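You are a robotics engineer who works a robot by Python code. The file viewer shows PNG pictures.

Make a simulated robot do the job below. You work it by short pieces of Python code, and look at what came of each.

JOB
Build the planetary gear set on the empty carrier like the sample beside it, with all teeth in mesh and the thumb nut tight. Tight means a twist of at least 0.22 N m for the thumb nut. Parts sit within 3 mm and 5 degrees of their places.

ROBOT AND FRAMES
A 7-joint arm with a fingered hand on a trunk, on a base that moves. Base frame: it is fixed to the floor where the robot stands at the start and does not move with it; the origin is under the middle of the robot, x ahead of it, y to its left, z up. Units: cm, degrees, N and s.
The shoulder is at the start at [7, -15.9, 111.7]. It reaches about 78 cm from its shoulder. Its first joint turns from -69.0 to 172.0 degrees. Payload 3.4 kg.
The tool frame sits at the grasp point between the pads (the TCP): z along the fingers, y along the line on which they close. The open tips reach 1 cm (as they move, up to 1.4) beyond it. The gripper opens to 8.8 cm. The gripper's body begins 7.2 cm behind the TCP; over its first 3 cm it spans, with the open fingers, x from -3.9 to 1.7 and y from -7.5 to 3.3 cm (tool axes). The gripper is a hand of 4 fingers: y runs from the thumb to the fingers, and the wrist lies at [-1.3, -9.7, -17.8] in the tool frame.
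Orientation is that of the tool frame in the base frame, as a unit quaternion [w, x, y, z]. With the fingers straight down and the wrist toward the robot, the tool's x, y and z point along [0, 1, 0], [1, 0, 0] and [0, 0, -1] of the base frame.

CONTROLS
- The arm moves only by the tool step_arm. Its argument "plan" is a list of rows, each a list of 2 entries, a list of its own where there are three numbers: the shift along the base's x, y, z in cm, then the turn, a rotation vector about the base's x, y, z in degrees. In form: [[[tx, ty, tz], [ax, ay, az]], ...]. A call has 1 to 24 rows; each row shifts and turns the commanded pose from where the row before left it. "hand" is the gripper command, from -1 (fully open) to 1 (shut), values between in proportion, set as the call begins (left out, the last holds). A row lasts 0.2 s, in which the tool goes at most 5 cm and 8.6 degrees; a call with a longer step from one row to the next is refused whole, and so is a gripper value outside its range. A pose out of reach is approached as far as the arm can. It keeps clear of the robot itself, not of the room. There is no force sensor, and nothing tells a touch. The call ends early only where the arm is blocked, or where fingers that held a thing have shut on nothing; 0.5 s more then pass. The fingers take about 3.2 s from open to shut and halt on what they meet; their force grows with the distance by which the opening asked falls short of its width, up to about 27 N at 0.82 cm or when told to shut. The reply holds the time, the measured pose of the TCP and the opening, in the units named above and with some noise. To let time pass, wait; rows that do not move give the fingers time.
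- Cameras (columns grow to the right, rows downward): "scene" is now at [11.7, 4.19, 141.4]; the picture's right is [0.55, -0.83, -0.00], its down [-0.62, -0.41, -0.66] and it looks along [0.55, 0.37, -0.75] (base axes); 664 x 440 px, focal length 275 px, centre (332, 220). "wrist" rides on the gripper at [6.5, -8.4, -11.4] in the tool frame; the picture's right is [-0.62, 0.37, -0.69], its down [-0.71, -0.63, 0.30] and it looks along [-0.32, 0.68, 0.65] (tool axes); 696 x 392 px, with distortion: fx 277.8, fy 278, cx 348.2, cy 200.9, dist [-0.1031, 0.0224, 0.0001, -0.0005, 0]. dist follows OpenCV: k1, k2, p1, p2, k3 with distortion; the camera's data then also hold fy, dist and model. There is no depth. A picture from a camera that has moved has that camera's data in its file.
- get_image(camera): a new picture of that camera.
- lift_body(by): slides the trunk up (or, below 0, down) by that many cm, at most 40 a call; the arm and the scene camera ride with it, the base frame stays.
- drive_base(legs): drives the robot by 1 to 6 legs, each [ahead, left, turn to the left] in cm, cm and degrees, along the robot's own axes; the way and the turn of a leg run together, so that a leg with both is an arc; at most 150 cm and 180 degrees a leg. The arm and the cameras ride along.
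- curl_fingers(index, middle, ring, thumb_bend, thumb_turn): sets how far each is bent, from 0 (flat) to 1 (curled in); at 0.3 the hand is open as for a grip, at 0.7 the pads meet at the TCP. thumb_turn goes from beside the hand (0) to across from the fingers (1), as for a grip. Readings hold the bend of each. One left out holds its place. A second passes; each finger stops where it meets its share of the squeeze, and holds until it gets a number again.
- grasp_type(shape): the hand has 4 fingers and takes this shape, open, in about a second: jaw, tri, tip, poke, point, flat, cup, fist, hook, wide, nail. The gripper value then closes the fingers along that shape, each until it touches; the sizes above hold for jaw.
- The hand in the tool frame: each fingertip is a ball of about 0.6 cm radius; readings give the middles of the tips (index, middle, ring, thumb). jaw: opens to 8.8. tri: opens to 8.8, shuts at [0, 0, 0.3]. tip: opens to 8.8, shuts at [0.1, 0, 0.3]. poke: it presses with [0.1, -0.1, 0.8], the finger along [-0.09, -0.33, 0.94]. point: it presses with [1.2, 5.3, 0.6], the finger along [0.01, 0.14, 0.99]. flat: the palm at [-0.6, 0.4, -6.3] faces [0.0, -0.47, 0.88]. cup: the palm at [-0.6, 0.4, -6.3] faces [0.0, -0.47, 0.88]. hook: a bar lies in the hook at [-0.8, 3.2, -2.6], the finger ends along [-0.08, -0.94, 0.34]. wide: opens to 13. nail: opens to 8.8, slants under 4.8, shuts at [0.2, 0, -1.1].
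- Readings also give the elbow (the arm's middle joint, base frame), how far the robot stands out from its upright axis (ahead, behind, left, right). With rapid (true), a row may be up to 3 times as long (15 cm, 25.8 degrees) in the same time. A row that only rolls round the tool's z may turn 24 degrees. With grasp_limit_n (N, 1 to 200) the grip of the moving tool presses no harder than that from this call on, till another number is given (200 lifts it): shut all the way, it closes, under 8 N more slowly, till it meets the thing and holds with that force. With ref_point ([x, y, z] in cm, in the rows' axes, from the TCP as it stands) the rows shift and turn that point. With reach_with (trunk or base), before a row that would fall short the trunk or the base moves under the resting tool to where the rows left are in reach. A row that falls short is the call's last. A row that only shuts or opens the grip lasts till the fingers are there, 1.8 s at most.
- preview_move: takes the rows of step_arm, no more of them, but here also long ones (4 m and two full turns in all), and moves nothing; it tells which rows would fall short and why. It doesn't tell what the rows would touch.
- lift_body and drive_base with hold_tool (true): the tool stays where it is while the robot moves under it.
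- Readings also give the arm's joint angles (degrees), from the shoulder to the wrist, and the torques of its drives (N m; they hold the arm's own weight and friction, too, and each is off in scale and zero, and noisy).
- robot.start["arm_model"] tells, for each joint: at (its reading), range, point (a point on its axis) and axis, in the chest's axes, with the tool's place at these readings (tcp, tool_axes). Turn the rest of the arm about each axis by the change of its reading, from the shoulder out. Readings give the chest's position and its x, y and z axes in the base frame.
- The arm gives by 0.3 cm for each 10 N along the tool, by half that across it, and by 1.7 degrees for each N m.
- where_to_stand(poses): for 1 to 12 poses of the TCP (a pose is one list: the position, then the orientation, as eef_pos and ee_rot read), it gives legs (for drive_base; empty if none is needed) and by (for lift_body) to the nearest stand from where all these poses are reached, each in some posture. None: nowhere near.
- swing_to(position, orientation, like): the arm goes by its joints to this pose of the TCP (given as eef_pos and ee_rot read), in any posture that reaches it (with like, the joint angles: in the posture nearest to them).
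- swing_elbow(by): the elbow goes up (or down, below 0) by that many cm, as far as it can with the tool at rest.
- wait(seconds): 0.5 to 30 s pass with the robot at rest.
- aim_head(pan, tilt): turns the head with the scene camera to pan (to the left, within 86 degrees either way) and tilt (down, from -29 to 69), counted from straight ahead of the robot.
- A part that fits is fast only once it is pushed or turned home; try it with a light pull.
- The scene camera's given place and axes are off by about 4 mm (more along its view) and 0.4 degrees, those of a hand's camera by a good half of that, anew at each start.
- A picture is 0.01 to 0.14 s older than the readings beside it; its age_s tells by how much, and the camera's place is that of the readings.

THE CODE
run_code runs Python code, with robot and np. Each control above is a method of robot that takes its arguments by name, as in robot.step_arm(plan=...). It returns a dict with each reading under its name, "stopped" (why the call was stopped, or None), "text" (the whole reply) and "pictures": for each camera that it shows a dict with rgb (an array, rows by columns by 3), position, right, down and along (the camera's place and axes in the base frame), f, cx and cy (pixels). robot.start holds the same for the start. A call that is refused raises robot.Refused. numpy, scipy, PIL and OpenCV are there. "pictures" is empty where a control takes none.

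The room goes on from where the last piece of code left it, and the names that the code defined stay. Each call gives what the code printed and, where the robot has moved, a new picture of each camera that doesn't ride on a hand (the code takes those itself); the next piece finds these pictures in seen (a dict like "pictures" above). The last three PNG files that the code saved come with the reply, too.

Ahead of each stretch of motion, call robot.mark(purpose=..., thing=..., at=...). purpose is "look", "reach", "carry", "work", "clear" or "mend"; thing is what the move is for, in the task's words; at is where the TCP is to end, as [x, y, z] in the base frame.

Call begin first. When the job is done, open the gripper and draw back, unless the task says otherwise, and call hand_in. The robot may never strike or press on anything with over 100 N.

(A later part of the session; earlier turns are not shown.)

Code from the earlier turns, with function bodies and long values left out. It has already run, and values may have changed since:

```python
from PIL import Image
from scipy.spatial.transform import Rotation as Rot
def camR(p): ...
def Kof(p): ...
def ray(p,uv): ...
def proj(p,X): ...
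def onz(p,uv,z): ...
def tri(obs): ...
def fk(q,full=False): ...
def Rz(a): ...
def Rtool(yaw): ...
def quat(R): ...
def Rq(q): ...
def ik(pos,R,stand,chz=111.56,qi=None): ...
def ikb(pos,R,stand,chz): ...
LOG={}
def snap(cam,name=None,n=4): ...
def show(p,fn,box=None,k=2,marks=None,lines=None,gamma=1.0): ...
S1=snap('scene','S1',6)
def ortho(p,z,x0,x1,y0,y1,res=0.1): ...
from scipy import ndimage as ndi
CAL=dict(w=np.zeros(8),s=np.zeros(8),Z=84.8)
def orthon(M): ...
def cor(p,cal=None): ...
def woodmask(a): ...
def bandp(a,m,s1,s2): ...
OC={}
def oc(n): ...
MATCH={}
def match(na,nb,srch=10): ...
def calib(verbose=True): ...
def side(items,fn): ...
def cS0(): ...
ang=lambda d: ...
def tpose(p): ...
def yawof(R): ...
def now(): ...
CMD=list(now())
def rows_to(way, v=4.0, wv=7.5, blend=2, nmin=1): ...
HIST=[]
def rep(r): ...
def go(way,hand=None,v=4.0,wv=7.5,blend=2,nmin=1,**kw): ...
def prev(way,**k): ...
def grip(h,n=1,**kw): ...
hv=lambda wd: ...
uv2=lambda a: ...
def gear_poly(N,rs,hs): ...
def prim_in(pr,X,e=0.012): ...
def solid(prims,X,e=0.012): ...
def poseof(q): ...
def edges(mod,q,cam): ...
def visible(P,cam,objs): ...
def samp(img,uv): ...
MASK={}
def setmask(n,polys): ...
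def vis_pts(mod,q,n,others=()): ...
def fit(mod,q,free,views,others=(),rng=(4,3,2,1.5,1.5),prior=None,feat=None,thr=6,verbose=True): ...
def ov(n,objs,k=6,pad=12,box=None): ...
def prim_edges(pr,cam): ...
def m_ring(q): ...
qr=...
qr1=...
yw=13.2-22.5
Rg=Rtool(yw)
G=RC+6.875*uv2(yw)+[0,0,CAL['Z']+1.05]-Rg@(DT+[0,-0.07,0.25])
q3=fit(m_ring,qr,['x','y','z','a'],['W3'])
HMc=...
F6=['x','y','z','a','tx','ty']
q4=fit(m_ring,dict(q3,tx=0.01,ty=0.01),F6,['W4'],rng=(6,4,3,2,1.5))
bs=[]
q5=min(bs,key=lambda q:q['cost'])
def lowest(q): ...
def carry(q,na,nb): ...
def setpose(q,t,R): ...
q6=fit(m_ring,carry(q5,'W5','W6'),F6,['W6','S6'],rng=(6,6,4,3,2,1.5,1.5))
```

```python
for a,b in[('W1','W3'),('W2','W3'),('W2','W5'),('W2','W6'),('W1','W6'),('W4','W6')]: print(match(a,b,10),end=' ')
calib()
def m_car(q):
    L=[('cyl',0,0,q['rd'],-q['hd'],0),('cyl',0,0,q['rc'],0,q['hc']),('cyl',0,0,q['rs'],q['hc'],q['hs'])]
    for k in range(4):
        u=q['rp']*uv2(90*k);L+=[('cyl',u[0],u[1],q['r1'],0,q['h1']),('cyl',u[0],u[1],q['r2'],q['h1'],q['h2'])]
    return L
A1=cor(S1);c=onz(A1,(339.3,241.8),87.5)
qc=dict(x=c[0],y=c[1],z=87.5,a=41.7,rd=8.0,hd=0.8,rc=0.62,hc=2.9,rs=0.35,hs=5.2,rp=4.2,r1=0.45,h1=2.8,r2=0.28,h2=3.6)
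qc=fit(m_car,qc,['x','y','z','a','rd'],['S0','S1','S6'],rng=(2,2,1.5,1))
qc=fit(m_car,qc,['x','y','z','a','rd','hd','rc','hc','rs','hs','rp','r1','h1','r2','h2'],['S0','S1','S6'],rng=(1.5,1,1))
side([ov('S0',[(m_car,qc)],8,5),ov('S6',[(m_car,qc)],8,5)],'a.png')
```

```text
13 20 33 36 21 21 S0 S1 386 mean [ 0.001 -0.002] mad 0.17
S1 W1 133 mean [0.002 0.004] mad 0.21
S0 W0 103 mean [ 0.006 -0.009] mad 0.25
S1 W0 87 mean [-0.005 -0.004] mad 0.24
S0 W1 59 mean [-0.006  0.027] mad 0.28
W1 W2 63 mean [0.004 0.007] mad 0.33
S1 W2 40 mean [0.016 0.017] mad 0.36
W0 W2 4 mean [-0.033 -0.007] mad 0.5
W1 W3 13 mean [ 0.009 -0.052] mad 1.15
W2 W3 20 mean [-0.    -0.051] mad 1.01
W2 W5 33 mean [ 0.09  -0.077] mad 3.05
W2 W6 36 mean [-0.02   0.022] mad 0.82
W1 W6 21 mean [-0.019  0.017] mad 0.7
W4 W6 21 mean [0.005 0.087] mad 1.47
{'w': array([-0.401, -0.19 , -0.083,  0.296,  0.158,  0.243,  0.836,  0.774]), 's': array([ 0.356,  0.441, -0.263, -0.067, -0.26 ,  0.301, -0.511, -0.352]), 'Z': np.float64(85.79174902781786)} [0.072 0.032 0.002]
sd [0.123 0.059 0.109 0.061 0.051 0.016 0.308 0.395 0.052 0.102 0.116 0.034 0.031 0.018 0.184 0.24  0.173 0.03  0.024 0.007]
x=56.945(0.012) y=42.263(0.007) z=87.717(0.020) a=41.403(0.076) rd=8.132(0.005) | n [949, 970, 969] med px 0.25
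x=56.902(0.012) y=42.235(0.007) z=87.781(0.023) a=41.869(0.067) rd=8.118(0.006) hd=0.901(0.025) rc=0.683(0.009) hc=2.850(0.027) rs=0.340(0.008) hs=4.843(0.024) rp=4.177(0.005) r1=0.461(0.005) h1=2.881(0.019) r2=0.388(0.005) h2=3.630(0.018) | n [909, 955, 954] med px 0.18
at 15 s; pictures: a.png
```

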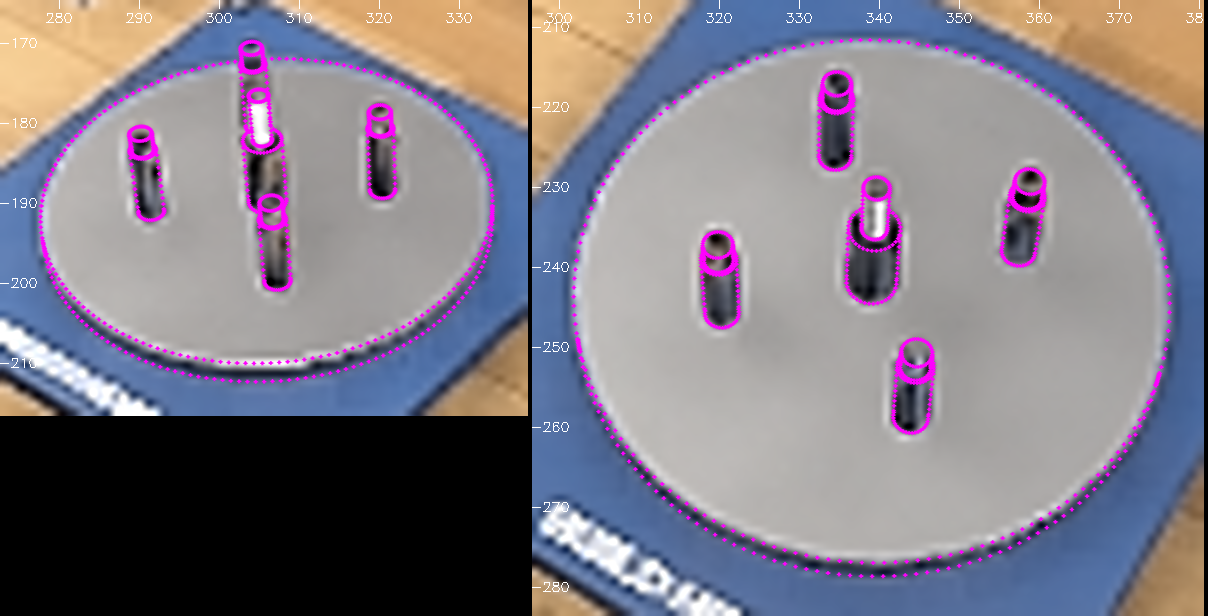

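```python
for n in['S1','S2','S3','S5','S6']: print(n,LOG[n]['position'],np.degrees(Rot.from_matrix(orthon(camR(LOG[n])).T@orthon(camR(S1))).as_rotvec()))
for r_,P,R,Pc,Rc in HIST:
    Re=Rq(r_['ee_rot']);Rch=orthon(np.array(r_['chest axes']).T);pf,Rf=fk(r_['joint angles']);pf=Rch@pf+r_['chest position'];Rf=Rch@orthon(Rf)
    e=lambda M:np.degrees(Rot.from_matrix(M@Rc.T).as_rotvec())
    print('cam',P-Pc,e(R),'| eef',r_['eef_pos']-Pc,e(Re),'| fk',pf-Pc,e(Rf))
```

```text
S1 [ 30.24  30.42 140.39] [0. 0. 0.]
S2 [ 30.25  30.43 140.39] [-0.007  0.007 -0.008]
S3 [ 30.27  30.39 140.32] [ 0.009  0.016 -0.01 ]
S5 [ 30.36  30.39 140.31] [ 0.011  0.056 -0.01 ]
S6 [ 30.36  30.39 140.31] [ 0.013  0.056 -0.008]
cam [-0.057  0.13   0.037] [0.027 0.216 0.002] | eef [-0.103  0.184  0.03 ] [0.084 0.078 0.19 ] | fk [-0.122  0.294  0.198] [-0.028  0.149  0.1  ]
cam [-0.114  0.101  0.043] [-0.063  0.252 -0.194] | eef [-0.035  0.091  0.096] [ 0.114  0.397 -0.106] | fk [-0.086  0.137  0.27 ] [-0.047  0.228 -0.145]
cam [-0.097  0.078  0.024] [-0.04   0.221 -0.259] | eef [-0.025  0.071  0.076] [ 0.026  0.323 -0.194] | fk [-0.05   0.162  0.275] [ 0.082  0.142 -0.185]
cam [-0.234  0.09  -0.005] [-0.182 -0.188 -0.097] | eef [-0.185  0.041 -0.114] [-0.013 -0.161 -0.106] | fk [-0.281  0.073  0.21 ] [-0.071 -0.157 -0.171]
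cam [-0.164  0.013  0.024] [ 0.168  0.079 -0.226] | eef [0.005 0.041 0.156] [ 0.249  0.061 -0.194] | fk [-0.172  0.111  0.291] [ 0.098  0.014 -0.123]
at 15 s; pictures: none, as the robot has not moved
```

```python
def tool_for(q,tp,pos,a,tilt=None):
    # tool pose that brings the held part (pose q while the tool is at tp) to pos, level, at angle a
    t,R=poseof(q);Rn=Rz(a) if tilt is None else Rot.from_rotvec(np.radians([*tilt,0])).as_matrix()@Rz(a)
    D=Rn@R.T
    return (np.array(pos)+D@(tp[0]-t),D@tp[1])
q6=fit(m_ring,q6,F6,['W6','S6'],rng=(2,1.5,1.5))
C=np.array([qc['x'],qc['y'],qc['z']]);tp=tuple(CMD)
way=[tool_for(q6,tp,[80,22.5,94.6],27),tool_for(q6,tp,[68.5,32.5,94.8],57),tool_for(q6,tp,C+[0,0,6.8],86.7),tool_for(q6,tp,C+[0,0,1.6],86.7)]
print(way[-1]);prev(way)
robot.mark(purpose='carry',thing='ring gear',at=(way[-1][0]-[0,0,1.6]).tolist())
r=go(way,v=2.8,wv=6,blend=1.5)
W7=snap('wrist','W7');S7=snap('scene','S7');setmask('W7',HMc)
show(W7,'a.png');show(S7,'b.png',(280,170,410,290),7)
```

```text
x=83.622(0.005) y=19.198(0.003) z=89.185(0.008) a=18.030(0.045) tx=-3.373(0.070) ty=-8.189(0.077) | n [253, 715] med px 0.25
(array([60.338, 48.851, 90.795]), array([[-0.859,  0.501, -0.106],
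       [ 0.511,  0.852, -0.111],
       [ 0.035, -0.15 , -0.988]]))
every row is in reach
fingertips at the last pose, as now bent (base frame): [[59.7, 50.3, 90.5], [61.2, 49.6, 90.5], [62.4, 48.2, 96.3], [59.5, 47.8, 90.9]]
t 19.9 stop None tcp [60.216 48.899 90.721] yaw 59.35 err [-0.122  0.048 -0.074] rot err [ 0.259  0.148 -0.208] eef [60.21, 48.86, 90.95] w 0.92
  tips [[0.97, 0.92, 0.36], [-0.55, 1.17, 0.22], [-2.15, -0.42, -5.5], [-0.34, -1.25, 0.24]] q [131.2, 17.0, 38.4, 109.9, 96.1, 25.6, -125.9] tau [12.47, 0.04, 2.55, -2.95, -0.07, -0.24, 0.17]
at 20 s; pictures: scene, a.png, b.png
```

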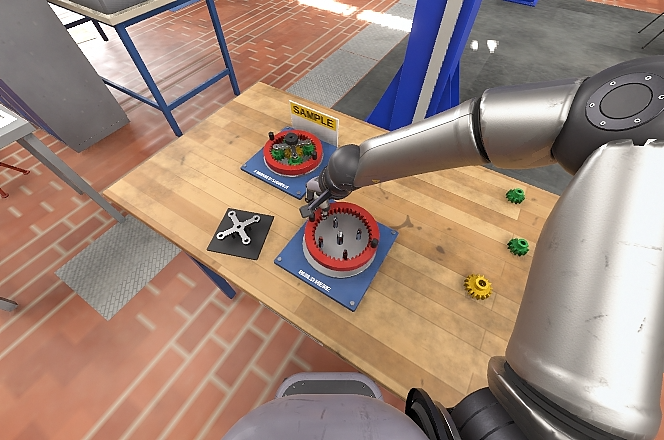

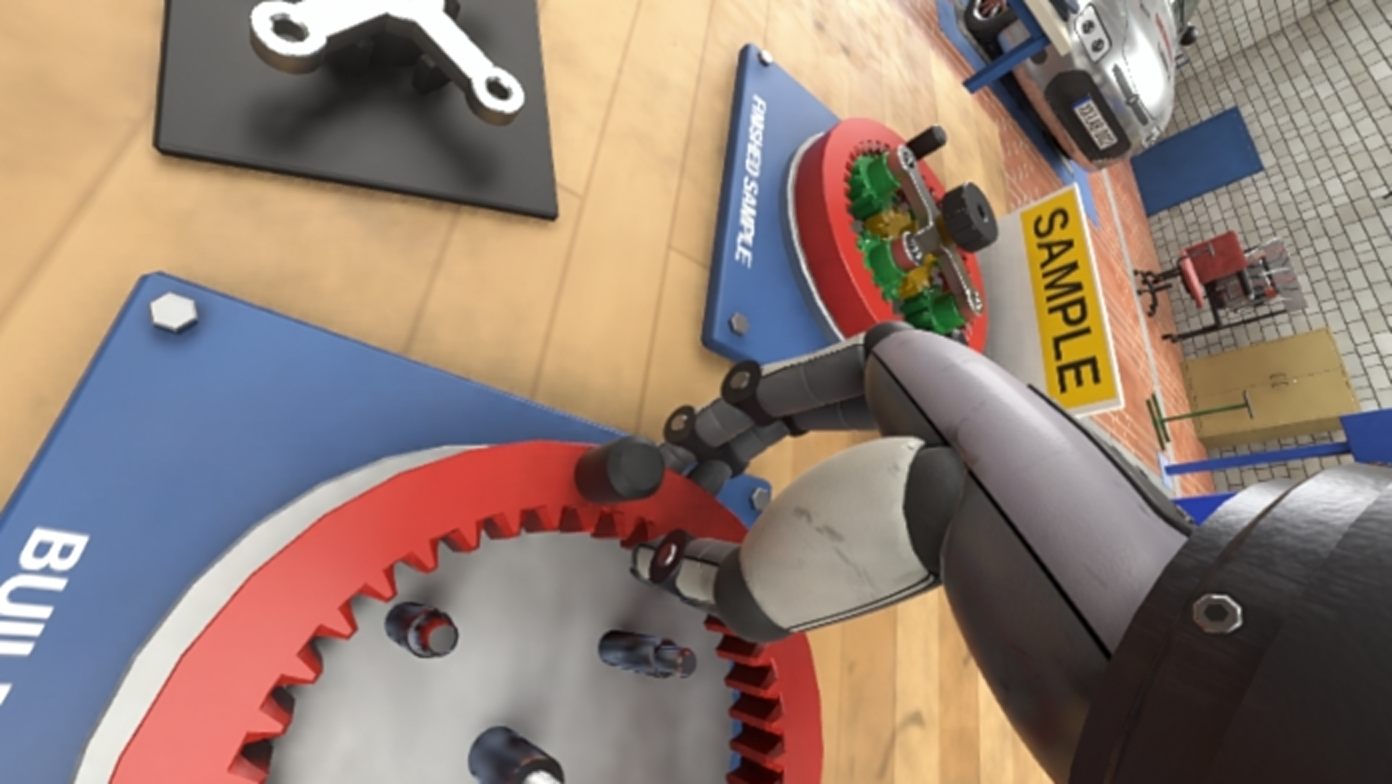

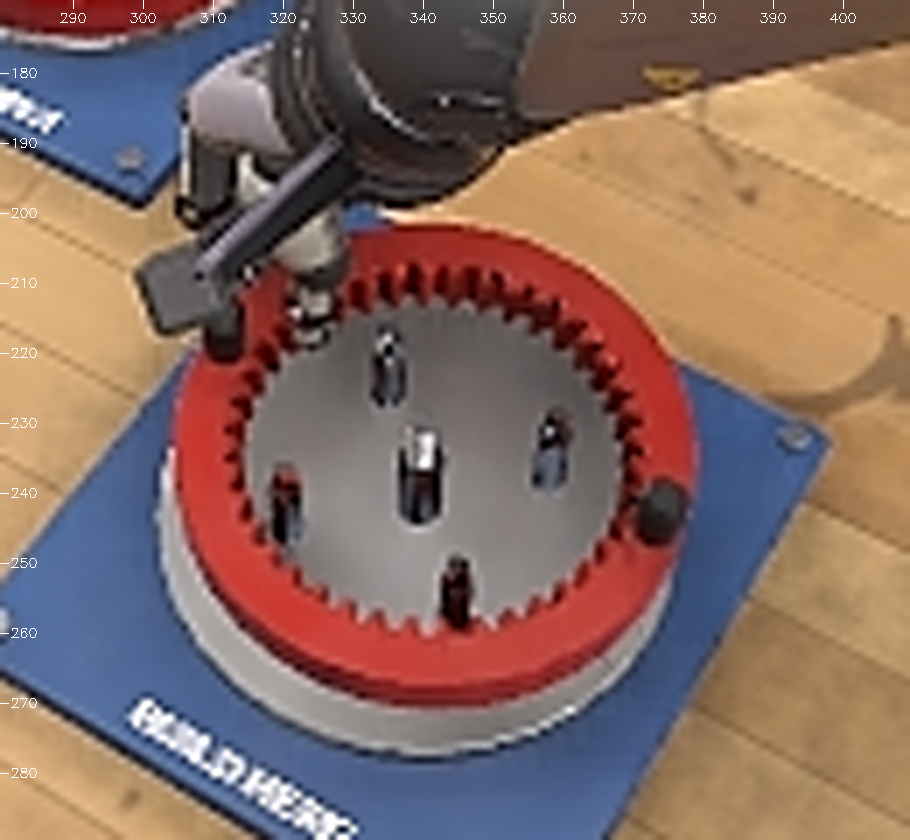

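```python
setmask('S7',[[(296,205),(305,180),(355,180),(345,200),(332,202),(330,220),(320,220),(316,212),(305,219)]])
q7=fit(m_ring,carry(q6,'W6','W7'),F6,['W7','S7'],others=[(m_car,qc)],rng=(6,6,4,3,2,1.5,1.5))
qc7=fit(m_car,qc,['x','y','z','a'],['W7','S7','S6'],others=[(m_ring,q7)])
side([ov('W7',[(m_ring,q7),(m_car,qc7)],3.5,box=(30,200,430,392))],'a.png')
side([(W7,(185,292,240,337),10),(W7,(292,305,356,350),10)],'b.png')
show(W7,'c.png',(385,50,510,180),9);Image.open('c.png').rotate(90,expand=True).save('c.png')
```

```text
x=57.626(0.005) y=42.148(0.004) z=89.098(0.009) a=92.747(0.040) tx=1.263(0.102) ty=-1.975(0.068) | n [229, 727] med px 0.27
x=56.898(0.004) y=42.214(0.002) z=87.792(0.009) a=41.875(0.038) | n [311, 859, 871] med px 0.25
at 20 s; pictures: a.png, b.png, c.png
```

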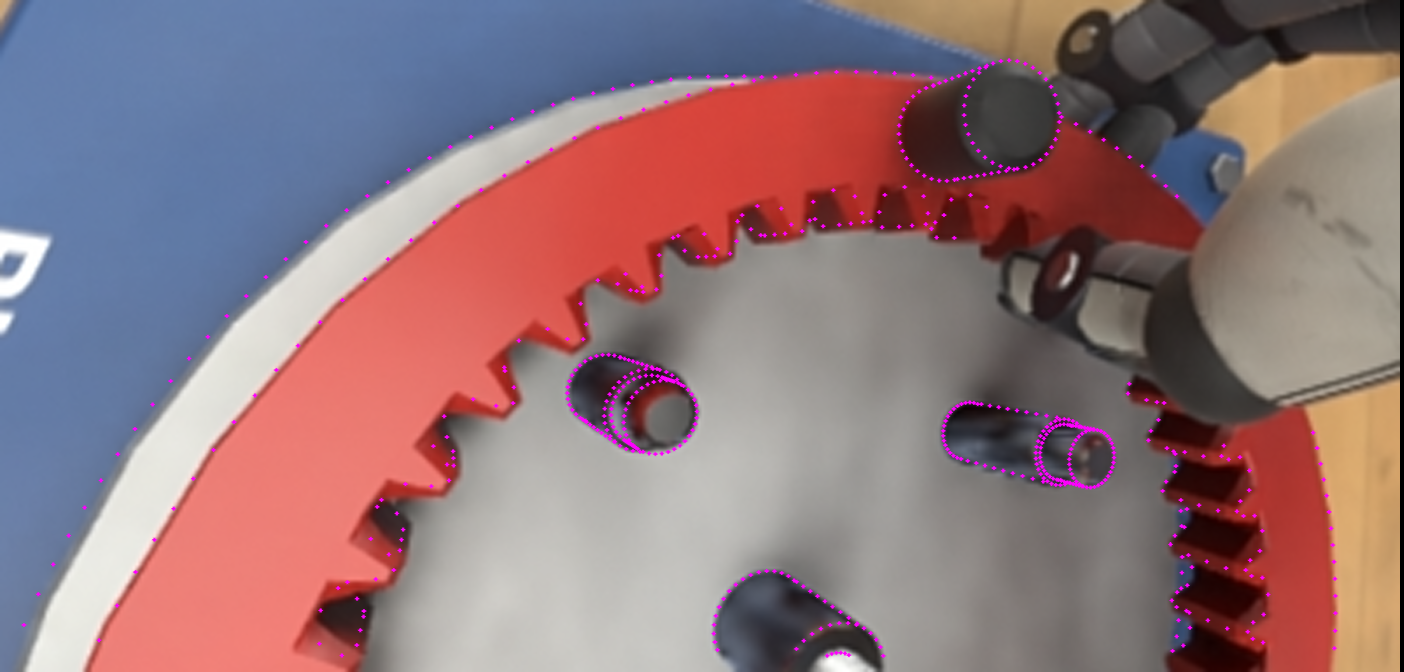

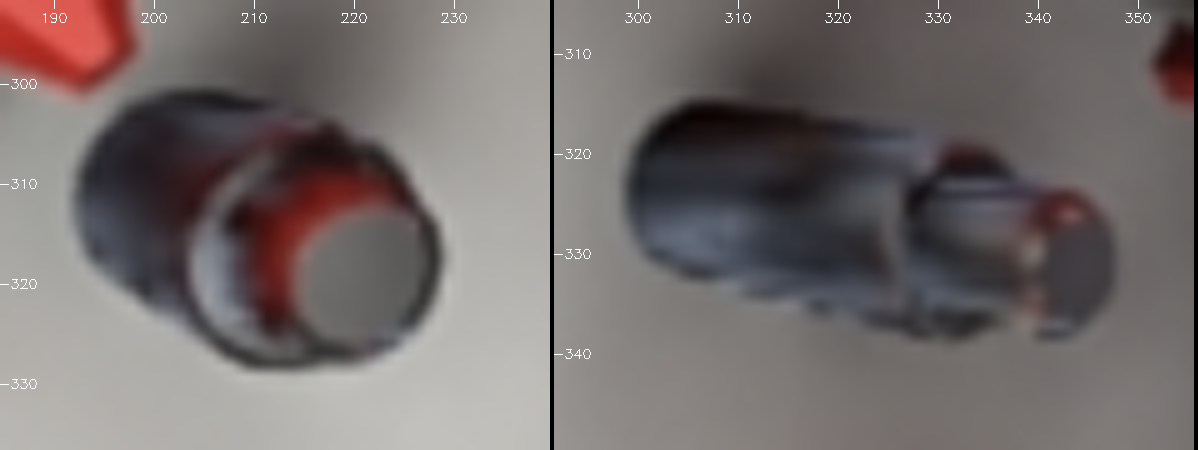

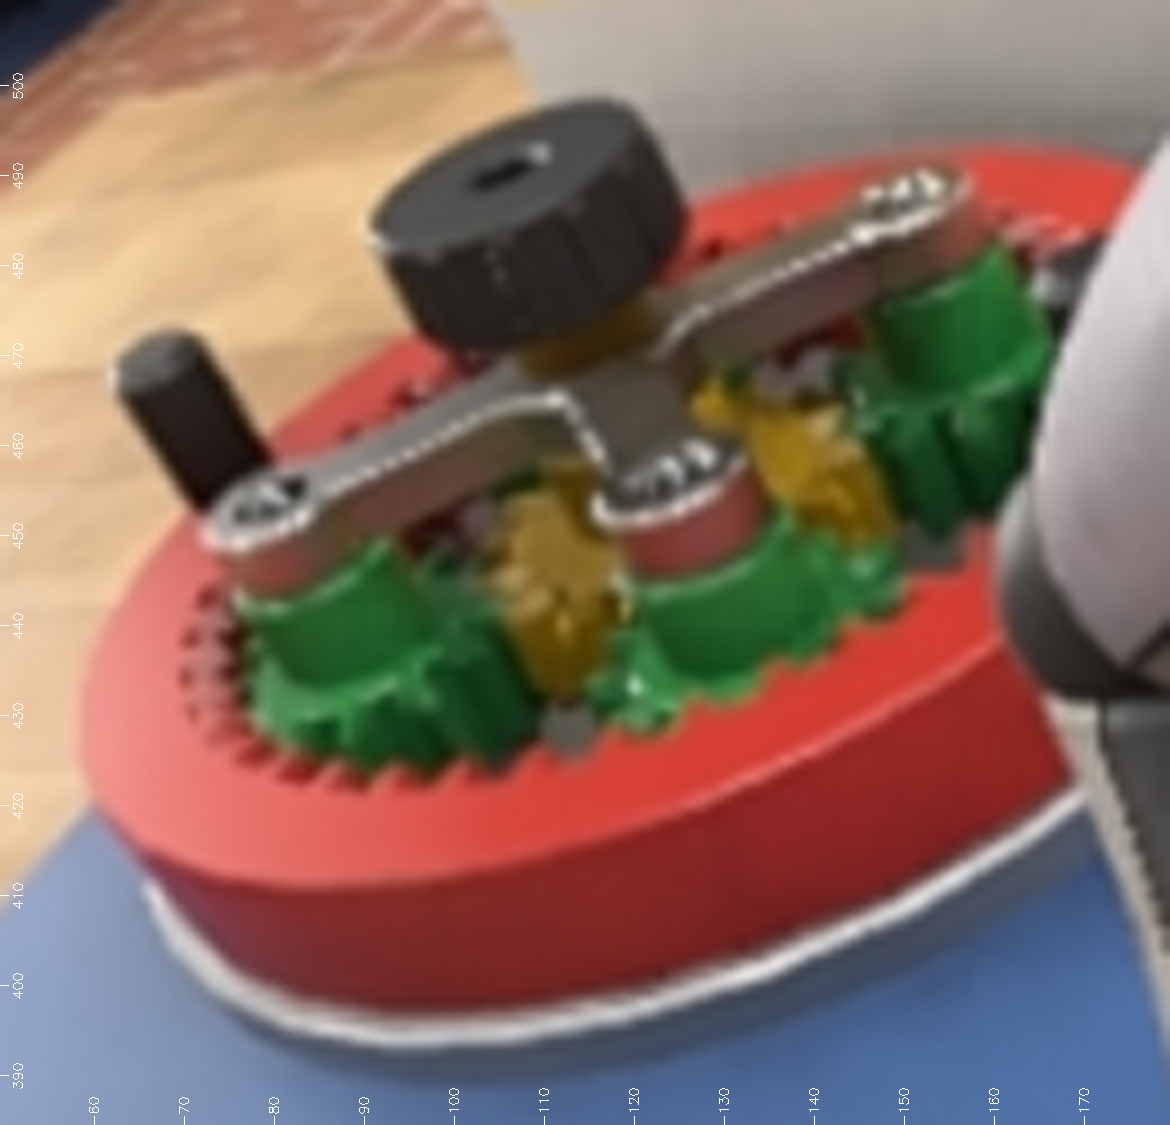

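```python
qc=qc7;C=np.array([qc['x'],qc['y'],qc['z']])
r=go([tool_for(q7,tuple(CMD),C+[0,0,0.4],86.7),tool_for(q7,tuple(CMD),C+[0,0,0.0],86.7)],v=0.6,wv=3,blend=1)
W8=snap('wrist','W8');S8=snap('scene','S8');setmask('W8',HMc);MASK['S8']=ndi.binary_dilation(MASK['S7'],iterations=5)
q8=fit(m_ring,carry(q7,'W7','W8'),F6,['W8','S8'],others=[(m_car,qc)],rng=(4,3,2,1.5,1.5))
r=grip(1,grasp_limit_n=6)
W9=snap('wrist','W9');S9=snap('scene','S9');setmask('W9',HMc);MASK['S9']=MASK['S8']
q9=fit(m_ring,q8,F6,['W9','S9'],others=[(m_car,qc)],rng=(4,3,2,1.5,1.5))
side([ov('W9',[(m_ring,q9),(m_car,qc)],3.5,box=(30,190,430,392))],'a.png');show(S9,'b.png',(280,170,410,290),7)
```

```text
t 21.7 stop None tcp [60.041 48.888 89.413] yaw 53.45 err [-0.317  0.266  0.167] rot err [-0.262 -0.063 -0.169] eef [60.17, 48.74, 89.41] w 0.94
  tips [[0.97, 0.92, 0.36], [-0.92, 1.08, 0.16], [-2.15, -0.42, -5.5], [-0.21, -1.47, 0.17]] q [130.0, 14.3, 37.1, 108.8, 95.9, 26.6, -118.7] tau [11.65, 1.29, 1.95, -3.14, -0.12, -0.29, 0.06]
x=56.671(0.015) y=42.853(0.008) z=87.607(0.024) a=84.353(0.078) tx=3.584(0.178) ty=-4.418(0.177) | n [123, 536] med px 0.48
t 22.6 stop None tcp [60.11  48.846 89.294] yaw 53.48 err [-0.249  0.224  0.048] rot err [-0.196 -0.058 -0.15 ] eef [60.24, 48.81, 89.49] w 1.22
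  tips [[0.79, 0.97, 0.29], [-0.71, 1.13, 0.22], [-2.15, -0.42, -5.5], [-0.19, -1.59, 0.31]] q [129.9, 14.4, 37.0, 108.7, 95.8, 26.5, -118.7] tau [12.17, -0.24, 2.41, -2.51, -0.13, -0.35, 0.13]
x=56.170(0.006) y=42.600(0.004) z=87.881(0.012) a=80.449(0.047) tx=0.212(0.100) ty=-0.415(0.110) | n [203, 671] med px 0.25
at 23 s; pictures: scene, a.png, b.png
```

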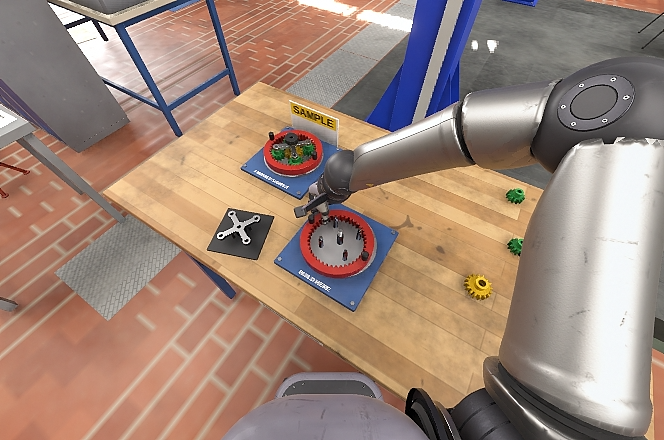

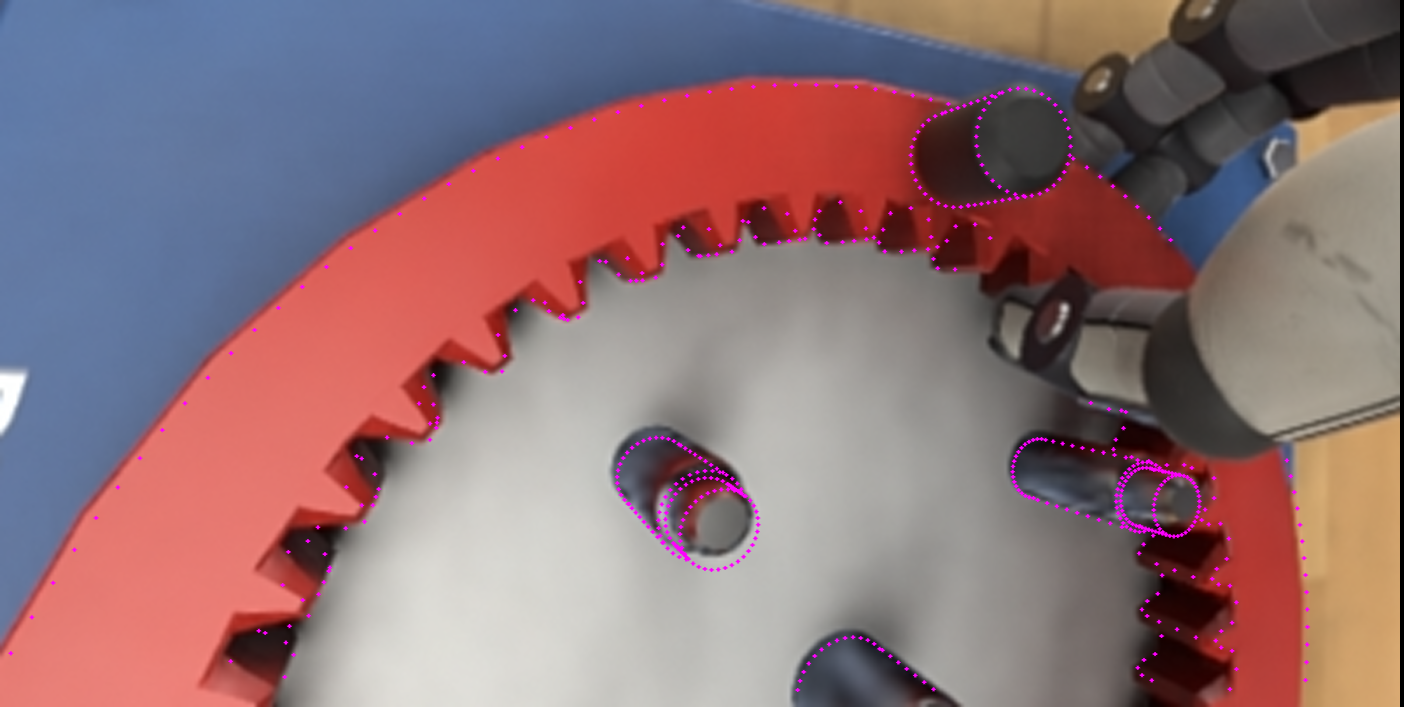

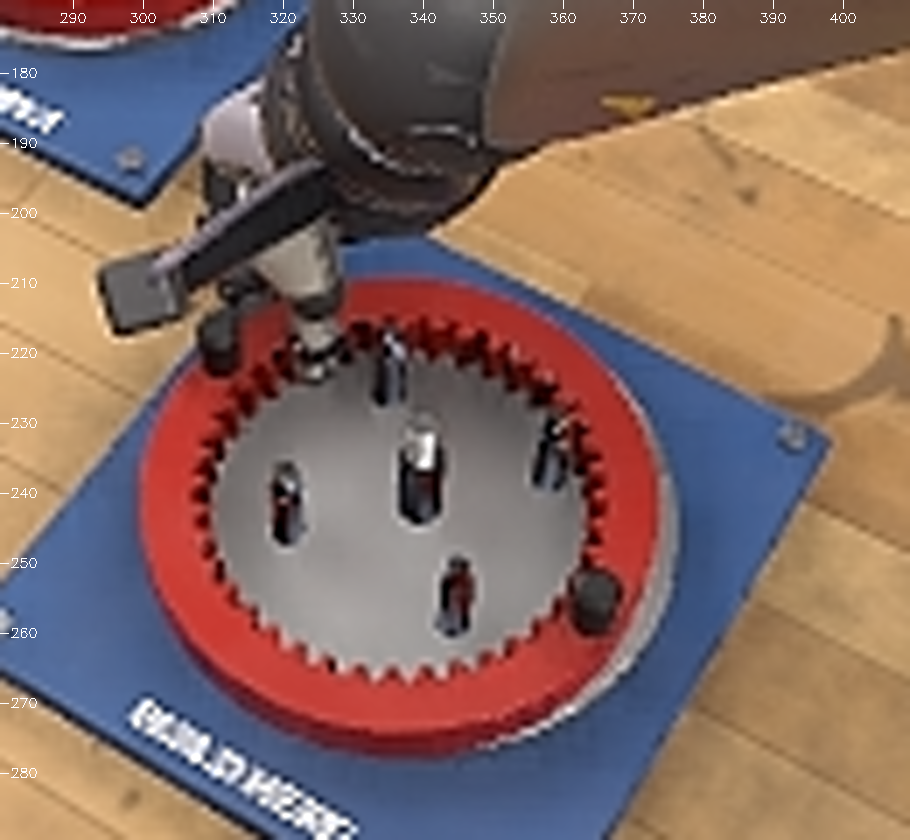

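```python
import time
PAR={};PRI={}
def addp(k,v,sd=None):
    PAR[k]=float(v)
    if sd is not None: PRI[k]=(float(v),sd)
    else: PRI.pop(k,None)
for c_,sg in(('w',[.15]*3+[.2]*3+[.3]*2),('s',[.4]*3+[.3]*3+[.2]*2)):
    for i in range(8): addp(f'{c_}{i}',-0.5 if i>5 else 0,sg[i]);PAR[f'{c_}{i}']=CAL[c_][i]
addp('wf',0,0.001);addp('sf',0,0.0005);addp('Z',CAL['Z'],5)
def vkeys(n):
    c_='w' if 'dist' in LOG[n] else 's'
    if f'{n}.0' not in PAR:
        for i in range(6): addp(f'{n}.{i}',0,(0.05 if i<3 else 0.12) if c_=='w' else (0.02 if i<3 else 0.02))
    return [f'{c_}{i}' for i in range(8)]+[c_+'f']+[f'{n}.{i}' for i in range(6)]
_RC={}
def cam(n,V=None):
    ks=vkeys(n);V=V or PAR;x=np.array([V[k] for k in ks]);p=LOG[n]
    if '_R' not in p: p['_R']=orthon(camR(p));p['_piv']=tpose(p)[0] if 'dist' in p else p['position']
    R=p['_R'];D=Rot.from_rotvec(np.radians(x[12:15])).as_matrix();o=dict(p)
    o['position']=p['_piv']+x[9:12]+D@(p['position']+x[:3]@R-p['_piv'])
    o['right'],o['down'],o['along']=Rot.from_rotvec(np.radians(x[3:6])).as_matrix()@R@D.T
    o['cx']=p['cx']+x[6];o['cy']=p['cy']+x[7];o['f']=p['f']*(1+x[8]);o['fy']=p.get('fy',p['f'])*(1+x[8])
    return o
def cor(p,cal=None):
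    return cam([n for n in LOG if LOG[n] is p][0])
def tpos(n):
    vkeys(n);P,R=tpose(LOG[n]);x=np.array([PAR[f'{n}.{i}'] for i in range(6)])
    return P+x[:3],Rot.from_rotvec(np.radians(x[3:])).as_matrix()@R
_pe2=prim_edges;_pi=prim_in
def edges(mod,q,camp):
    t,R=poseof(q);c=(camp-t)@R;E=[]
    for pr in mod(q):
        if pr[0] in('top','bot','nobot'):
            P,Tt=_pe2(pr[1],c);h=np.where(Tt[:,2]==0)[0]
            k={'top':h[len(h)//2:],'bot':h[:len(h)//2],'nobot':np.arange(len(h)//2,len(P))}[pr[0]];E.append((P[k],Tt[k]))
        else: E.append(_pe2(pr,c))
    P=np.vstack([e[0] for e in E]);Tt=np.vstack([e[1] for e in E]);Tt=Tt/np.linalg.norm(Tt,axis=1,keepdims=True)
    return P@R.T+t,Tt@R.T
def solid(prims,X,e=0.012):
    a=np.zeros(X.shape[:-1],bool);b=a.copy()
    for pr in prims:
        if pr[0] in('top','bot','nobot'): pr=pr[1]
        k=(X[...,2]>pr[-2]-e)&(X[...,2]<pr[-1]+e)
        if pr[0] in('hole','igear'): b[k]|=prim_in(pr,X[k],e)
        else: a[k]|=prim_in(pr,X[k],e)
    return a&~b
MOD={};OBJ={};SHK={}
def addshape(nm,mod,**kw):
    MOD[nm]=mod;SHK[nm]=list(kw)
    for k,v in kw.items(): addp(f'{nm}:{k}',*(v if isinstance(v,tuple) else (v,)))
def addobj(o,nm,q,sd=(1,1,1,10,5,5),on=None):
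    OBJ[o]=(nm,on)
    for k,s_ in zip(F6,sd): addp(f'{o}.{k}',q.get(k,0),s_)
def okeys(o): return [f'{o}.{k}' for k in F6]+[f'{OBJ[o][0]}:{k}' for k in SHK[OBJ[o][0]]]+([OBJ[o][1]] if OBJ[o][1] else [])
def Q(o,V=None):
    V=V or PAR;nm,on=OBJ[o];q={k:V[f'{o}.{k}'] for k in F6};q.update({k:V[f'{nm}:{k}'] for k in SHK[nm]})
    if on: q['z']+=V[on]
    return q
def MQ(o): return (MOD[OBJ[o][0]],Q(o))
SEE={};BLK={}
def observe(n,o,sr,thr=6):
    mod,q=MQ(o);p,i,P,Tt,uv=vis_pts(mod,q,n,[MQ(b) for b in SEE[n] if b!=o]);BLK.pop((n,o),None)
    if len(i)<5: return
    t=proj(p,P+0.01*Tt)-uv;t/=np.linalg.norm(t,axis=1,keepdims=True);nn=np.c_[-t[:,1],t[:,0]]
    ss=np.arange(-sr-0.25,sr+0.26,0.125)
    I=samp(p['rgb'],uv[:,None]+nn[:,None]*ss[None,:,None]);g=np.linalg.norm(I[:,4:]-I[:,:-4],axis=2)/0.5;s2=ss[2:-2]
    pk=np.zeros_like(g,bool);pk[:,1:-1]=(g[:,1:-1]>=g[:,:-2])&(g[:,1:-1]>g[:,2:])
    sc=g*pk*np.exp(-0.5*(s2/(0.7*sr))**2);j=sc.argmax(1);gm=g[np.arange(len(j)),j];ok=(sc.max(1)>0)&(gm>thr)
    # edges that lie close beside another edge of the model are left out
    d=uv[None]-uv[:,None];dn=abs((d*nn[:,None]).sum(2));dt=abs((d*t[:,None]).sum(2));par=abs(t@t.T)>0.85
    if sr<=2: ok&=~((dn>0.45)&(dn<1.8)&(dt<1.5)&par&(abs(P[None,:,2]-P[:,None,2])>0.05)).any(1)
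    dens=np.maximum((np.linalg.norm(d,axis=2)<1.5).sum(1),1)
    if ok.sum()<4: return
    i,tg,nn,wt=i[ok],(uv+nn*s2[j][:,None])[ok],nn[ok],(np.clip(gm/25,0.2,1)/np.sqrt(dens))[ok]
    def f(V):
        p=cam(n,V);P,_=edges(mod,Q(o,V),p['position']);return np.nan_to_num(((proj(p,P[i])-tg)*nn).sum(1))*wt/0.35
    BLK[(n,o)]=(vkeys(n)+okeys(o),f)
def addmatch(na,nb):
    ua,ub,Wt=MATCH[(na,nb)]
    def f(V): return np.einsum('nij,nj->ni',Wt,onz(cam(na,V),ua,V['Z'])[:,:2]-onz(cam(nb,V),ub,V['Z'])[:,:2]).ravel()
    BLK[(na,nb)]=(list(dict.fromkeys(vkeys(na)+vkeys(nb)+['Z'])),f)
SD={}
def solve(free=None,its=3,blocks=None):
    B=[BLK[b] for b in (blocks or BLK) if b in BLK]
    ks=[k for k in dict.fromkeys(sum([b[0] for b in B],[])) if k in PRI and (free is None or free(k))];ix={k:i for i,k in enumerate(ks)}
    B=[b for b in B if any(k in ix for k in b[0])];Js=[]
    for kk,f in B:
        r0=f(PAR);kk=[k for k in dict.fromkeys(kk) if k in ix];J=[]
        for k in kk:
            PAR[k]+=1e-4;J.append((f(PAR)-r0)/1e-4);PAR[k]-=1e-4
        J=np.array(J).T;J[abs(J)>5e3]=0;Js.append((np.array([ix[k] for k in kk]),J))
    for it in range(its*2):
        H=np.diag([1/PRI[k][1]**2 for k in ks]);g=np.array([(PAR[k]-PRI[k][0])/PRI[k][1]**2 for k in ks])
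        for (kk,f),(ii,J) in zip(B,Js):
            r0=f(PAR);w_=1/(1+r0**2);H[np.ix_(ii,ii)]+=J.T@(J*w_[:,None]);g[ii]+=J.T@(w_*r0)
        d=np.linalg.solve(H,-g)
        for k,v in zip(ks,d): PAR[k]+=v
    SD.update(zip(ks,np.sqrt(np.diag(np.linalg.inv(H)))))
def refine(views,free=None,rng=(3,2,1.5),allb=False,objs=None):
    for sr in rng:
        bl=[(n,o) for n in views for o in SEE[n] if objs is None or o in objs]
        for n,o in bl: observe(n,o,sr if 'dist' in LOG[n] else max(1,sr/1.5))
        solve(free,blocks=None if allb else bl+[b for b in BLK if b in MATCH and (b[0] in views or b[1] in views)])
    print('res',' '.join('%s/%s %d:%.2f'%(*b,len(BLK[b][1](PAR)),np.median(abs(BLK[b][1](PAR)))*.35) for b in bl if b in BLK))
def pp(*pre):
    for a in pre: print(' '.join('%s=%.3f(%.3f)'%(k,PAR[k],SD.get(k,0)) for k in PAR if k.startswith(a) and (len(a)>1 or len(k)<3)))
def m_ring(q):
    rs=lambda r2:[q['r0'],(q['r0']+r2)/2,r2];hs=lambda a,b:[a,(a+b)/2,b];zc=q['h']-q['ch']
    return [('cyl',0,0,q['ro'],0,q['h']),('igear',40,rs(q['r2']),hs(q['h0'],q['h2']),0,zc),('top',('igear',40,rs(q['r3']),hs(q['h3'],q['h4']),zc,q['h'])),('cyl',q['rk'],0,q['kr'],q['h'],q['hk']),('cyl',-q['rk'],0,q['kr'],q['h'],q['hk'])]
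def m_car(q):
    L=[('top',('cyl',0,0,q['rd'],-0.8,0)),('cyl',0,0,q['rc'],0,q['hc']),('nobot',('cyl',0,0,q['rs'],q['hc'],q['hs']))]
    for k in range(4):
        u=q['rp']*uv2(90*k);L+=[('cyl',u[0],u[1],q['r1'],0,q['h1']),('nobot',('cyl',u[0],u[1],q['r2'],q['h1'],q['h2']-0.1)),('top',('cyl',u[0],u[1],q['r3'],q['h2']-0.1,q['h2']))]
    return L
addshape('ring',m_ring,ro=(7.85,.1),h=(1.9,.1),ch=(.25,.05),r0=(6.35,.1),r2=(5.78,.1),h0=(.3,.05),h2=(.09,.03),r3=(5.85,.1),h3=(.2,.05),h4=(.04,.02),rk=(7.1,.1),kr=(.66,.05),hk=(3.85,.2))
addshape('car',m_car,rd=(8.05,.1),rc=(.66,.05),hc=(2.85,.2),rs=(.36,.05),hs=(4.9,.3),rp=(4.2,.003),r1=(.46,.05),h1=(2.88,.2),r2=(.34,.05),h2=(3.65,.2),r3=(.25,.05))
addobj('C','car',qc,(1,1,1,5,None,None))
FLAT=(1,1,None,10,None,None)
addobj('R1','ring',dict(qr1,z=0),FLAT,'Z');addobj('R2','ring',dict(qr,z=0),FLAT,'Z');addobj('R7','ring',q7);addobj('R6','ring',q6);addobj('R9','ring',dict(q9,z=0,tx=0,ty=0),(1,1,.03,10,.3,.3),'C.z')
SEE.update(S0=['C','R1'],S1=['C','R1'],W1=['R1'],S2=['C','R2'],W2=['R2'],W3=['R2'],W6=['R6'],S6=['C','R6'],W7=['C','R7'],S7=['C','R7'],W9=['C','R9'],S9=['C','R9'])
OC.clear()
for a,b in[('S1','W7'),('W7','W9'),('S1','W9'),('W1','W7')]: print(match(a,b,10),end=' ')
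for k in MATCH: addmatch(*k)
t0=time.time();refine(list(SEE),rng=(4,3,2,1.5),allb=True);print(time.time()-t0)
pp('w','s','Z','ring:','car:','C.','R9.','W7.','W9.')
side([ov('W9',[MQ('R9'),MQ('C')],3.5,box=(30,190,430,392))],'a.png')
```

```text
23 16 15 16 res S0/C 432:0.07 S0/R1 506:0.08 S1/C 566:0.05 S1/R1 556:0.08 W1/R1 361:0.17 S2/C 563:0.05 S2/R2 528:0.08 W2/R2 384:0.20 W3/R2 347:0.15 W6/R6 353:0.15 S6/C 566:0.05 S6/R6 511:0.09 W7/C 278:0.17 W7/R7 322:0.20 S7/C 457:0.06 S7/R7 465:0.09 W9/C 234:0.16 W9/R9 344:0.19 S9/C 411:0.06 S9/R9 444:0.09
10.515623807907104
w0=-0.311(0.083) w1=-0.257(0.061) w2=-0.031(0.084) w3=0.150(0.058) w4=0.227(0.056) w5=0.150(0.051) w6=-0.782(0.198) w7=-0.586(0.197) wf=-0.001(0.001)
s0=0.298(0.060) s1=0.225(0.094) s2=-0.447(0.108) s3=0.004(0.037) s4=-0.352(0.039) s5=0.195(0.037) s6=-0.426(0.172) s7=-0.414(0.180) sf=-0.000(0.000)
Z=85.912(0.115)
ring:ro=7.888(0.006) ring:h=1.825(0.006) ring:ch=0.199(0.004) ring:r0=6.352(0.005) ring:r2=5.811(0.005) ring:h0=0.408(0.003) ring:h2=0.116(0.002) ring:r3=5.826(0.006) ring:h3=0.177(0.002) ring:h4=0.035(0.003) ring:rk=7.132(0.006) ring:kr=0.687(0.002) ring:hk=3.822(0.008)
car:rd=8.154(0.007) car:rc=0.690(0.003) car:hc=3.032(0.021) car:rs=0.344(0.021) car:hs=4.843(0.053) car:rp=4.200(0.003) car:r1=0.489(0.002) car:h1=2.967(0.013) car:r2=0.337(0.004) car:h2=3.848(0.012) car:r3=0.257(0.004)
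C.x=57.025(0.045) C.y=42.271(0.046) C.z=87.826(0.116) C.a=41.423(0.058) C.tx=0.000(0.000) C.ty=0.000(0.000)
R9.x=56.274(0.045) R9.y=42.610(0.046) R9.z=0.145(0.015) R9.a=79.721(0.054) R9.tx=0.379(0.083) R9.ty=-0.575(0.065)
W7.0=-0.052(0.033) W7.1=0.030(0.033) W7.2=0.140(0.022) W7.3=0.082(0.051) W7.4=0.115(0.050) W7.5=-0.064(0.047)
W9.0=0.050(0.032) W9.1=-0.078(0.031) W9.2=-0.013(0.023) W9.3=-0.155(0.051) W9.4=-0.087(0.053) W9.5=-0.041(0.048)
at 23 s; pictures: a.png
```

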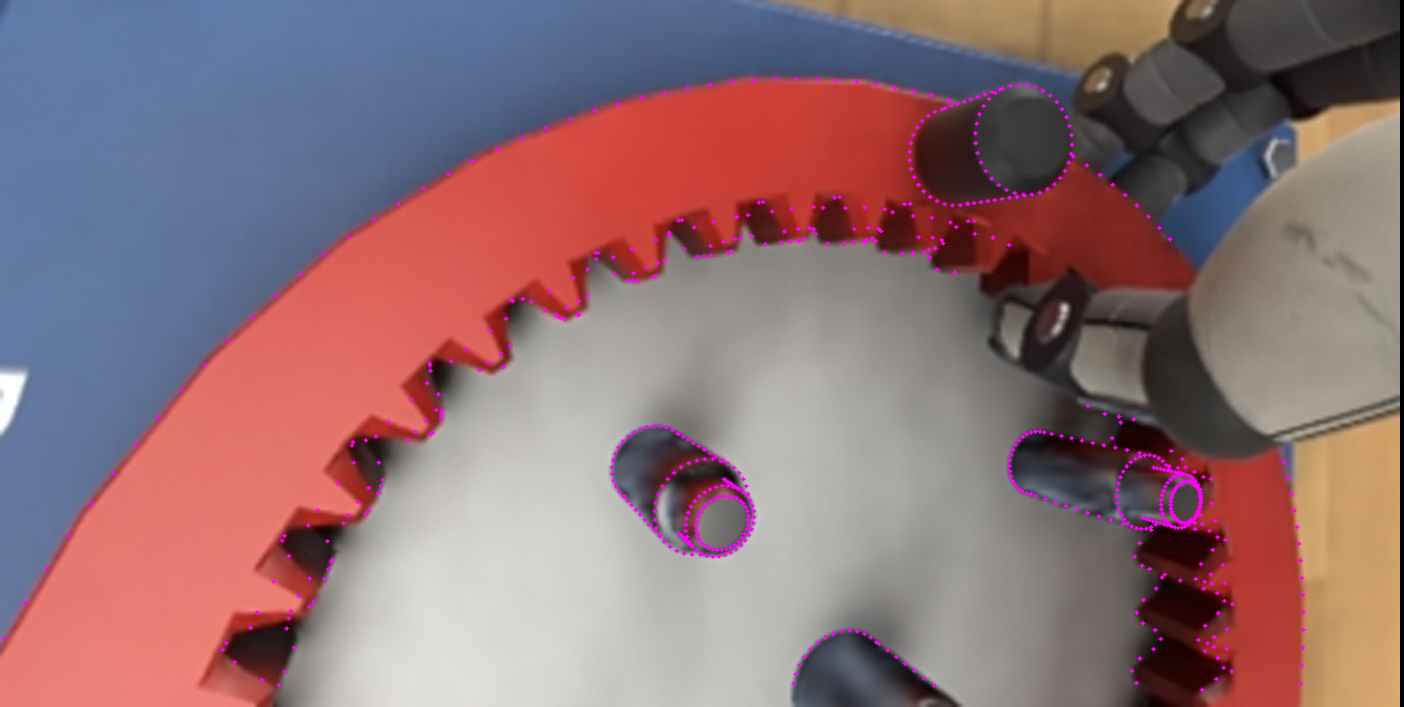

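```python
Cp=lambda:np.array([PAR['C.x'],PAR['C.y'],PAR['C.z']])
def look(i,objs,wm=None,sm=None):
    snap('wrist',f'W{i}');snap('scene',f'S{i}');SEE[f'W{i}']=list(objs);SEE[f'S{i}']=list(objs)
    if wm is not None: setmask(f'W{i}',wm)
    if sm is not None: MASK[f'S{i}']=sm
def only(*pre): return lambda k:any(k.startswith(a+'.') or (a.endswith(':') and k.startswith(a)) for a in pre)
r=go([tool_for(Q('R9'),tuple(CMD),Cp()+[0,0,0.05],86.4)],v=0.5,wv=2,blend=1)
addobj('R10','ring',dict(x=PAR['C.x'],y=PAR['C.y'],z=0,a=86),(1,1,.1,10,.5,.5),'C.z')
look(10,['C','R10'],HMc,MASK['S8'])
refine(['S10'],only('R10'),rng=(9,6,4,2));pp('R10.')
refine(['W10','S10'],only('R10','W10','S10'),rng=(5,4,3,2,1.5));pp('R10.','C.','W10.')
side([ov('W10',[MQ('R10'),MQ('C')],3.5,box=(30,190,430,392))],'a.png');side([ov('S10',[MQ('R10'),MQ('C')],8)],'b.png')
```

```text
t 24.1 stop None tcp [60.143 48.797 89.16 ] yaw 60.03 err [-0.25   0.071  0.09 ] rot err [-0.118  0.17  -0.367] eef [60.11, 48.74, 89.26] w 1.5
  tips [[0.75, 1.15, 0.3], [-0.8, 1.08, 0.19], [-2.15, -0.42, -5.5], [-0.09, -1.6, 0.29]] q [126.9, 17.7, 39.9, 107.0, 99.9, 27.9, -131.6] tau [11.21, 0.48, 2.63, -2.16, -0.16, -0.39, 0.04]
res S10/C 424:0.07 S10/R10 405:0.14
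R10.x=56.318(0.037) R10.y=42.607(0.023) R10.z=0.061(0.070) R10.a=82.356(0.244) R10.tx=-0.446(0.310) R10.ty=0.384(0.246)
res W10/C 237:0.13 W10/R10 219:0.30 S10/C 411:0.07 S10/R10 421:0.13
R10.x=56.297(0.006) R10.y=42.692(0.005) R10.z=0.046(0.014) R10.a=81.743(0.049) R10.tx=-0.066(0.133) R10.ty=-0.040(0.095)
C.x=57.025(0.045) C.y=42.271(0.046) C.z=87.826(0.116) C.a=41.423(0.058) C.tx=0.000(0.000) C.ty=0.000(0.000)
W10.0=-0.004(0.005) W10.1=0.042(0.004) W10.2=0.008(0.012) W10.3=0.068(0.061) W10.4=-0.103(0.062) W10.5=-0.138(0.039)
at 24 s; pictures: scene, a.png, b.png
```

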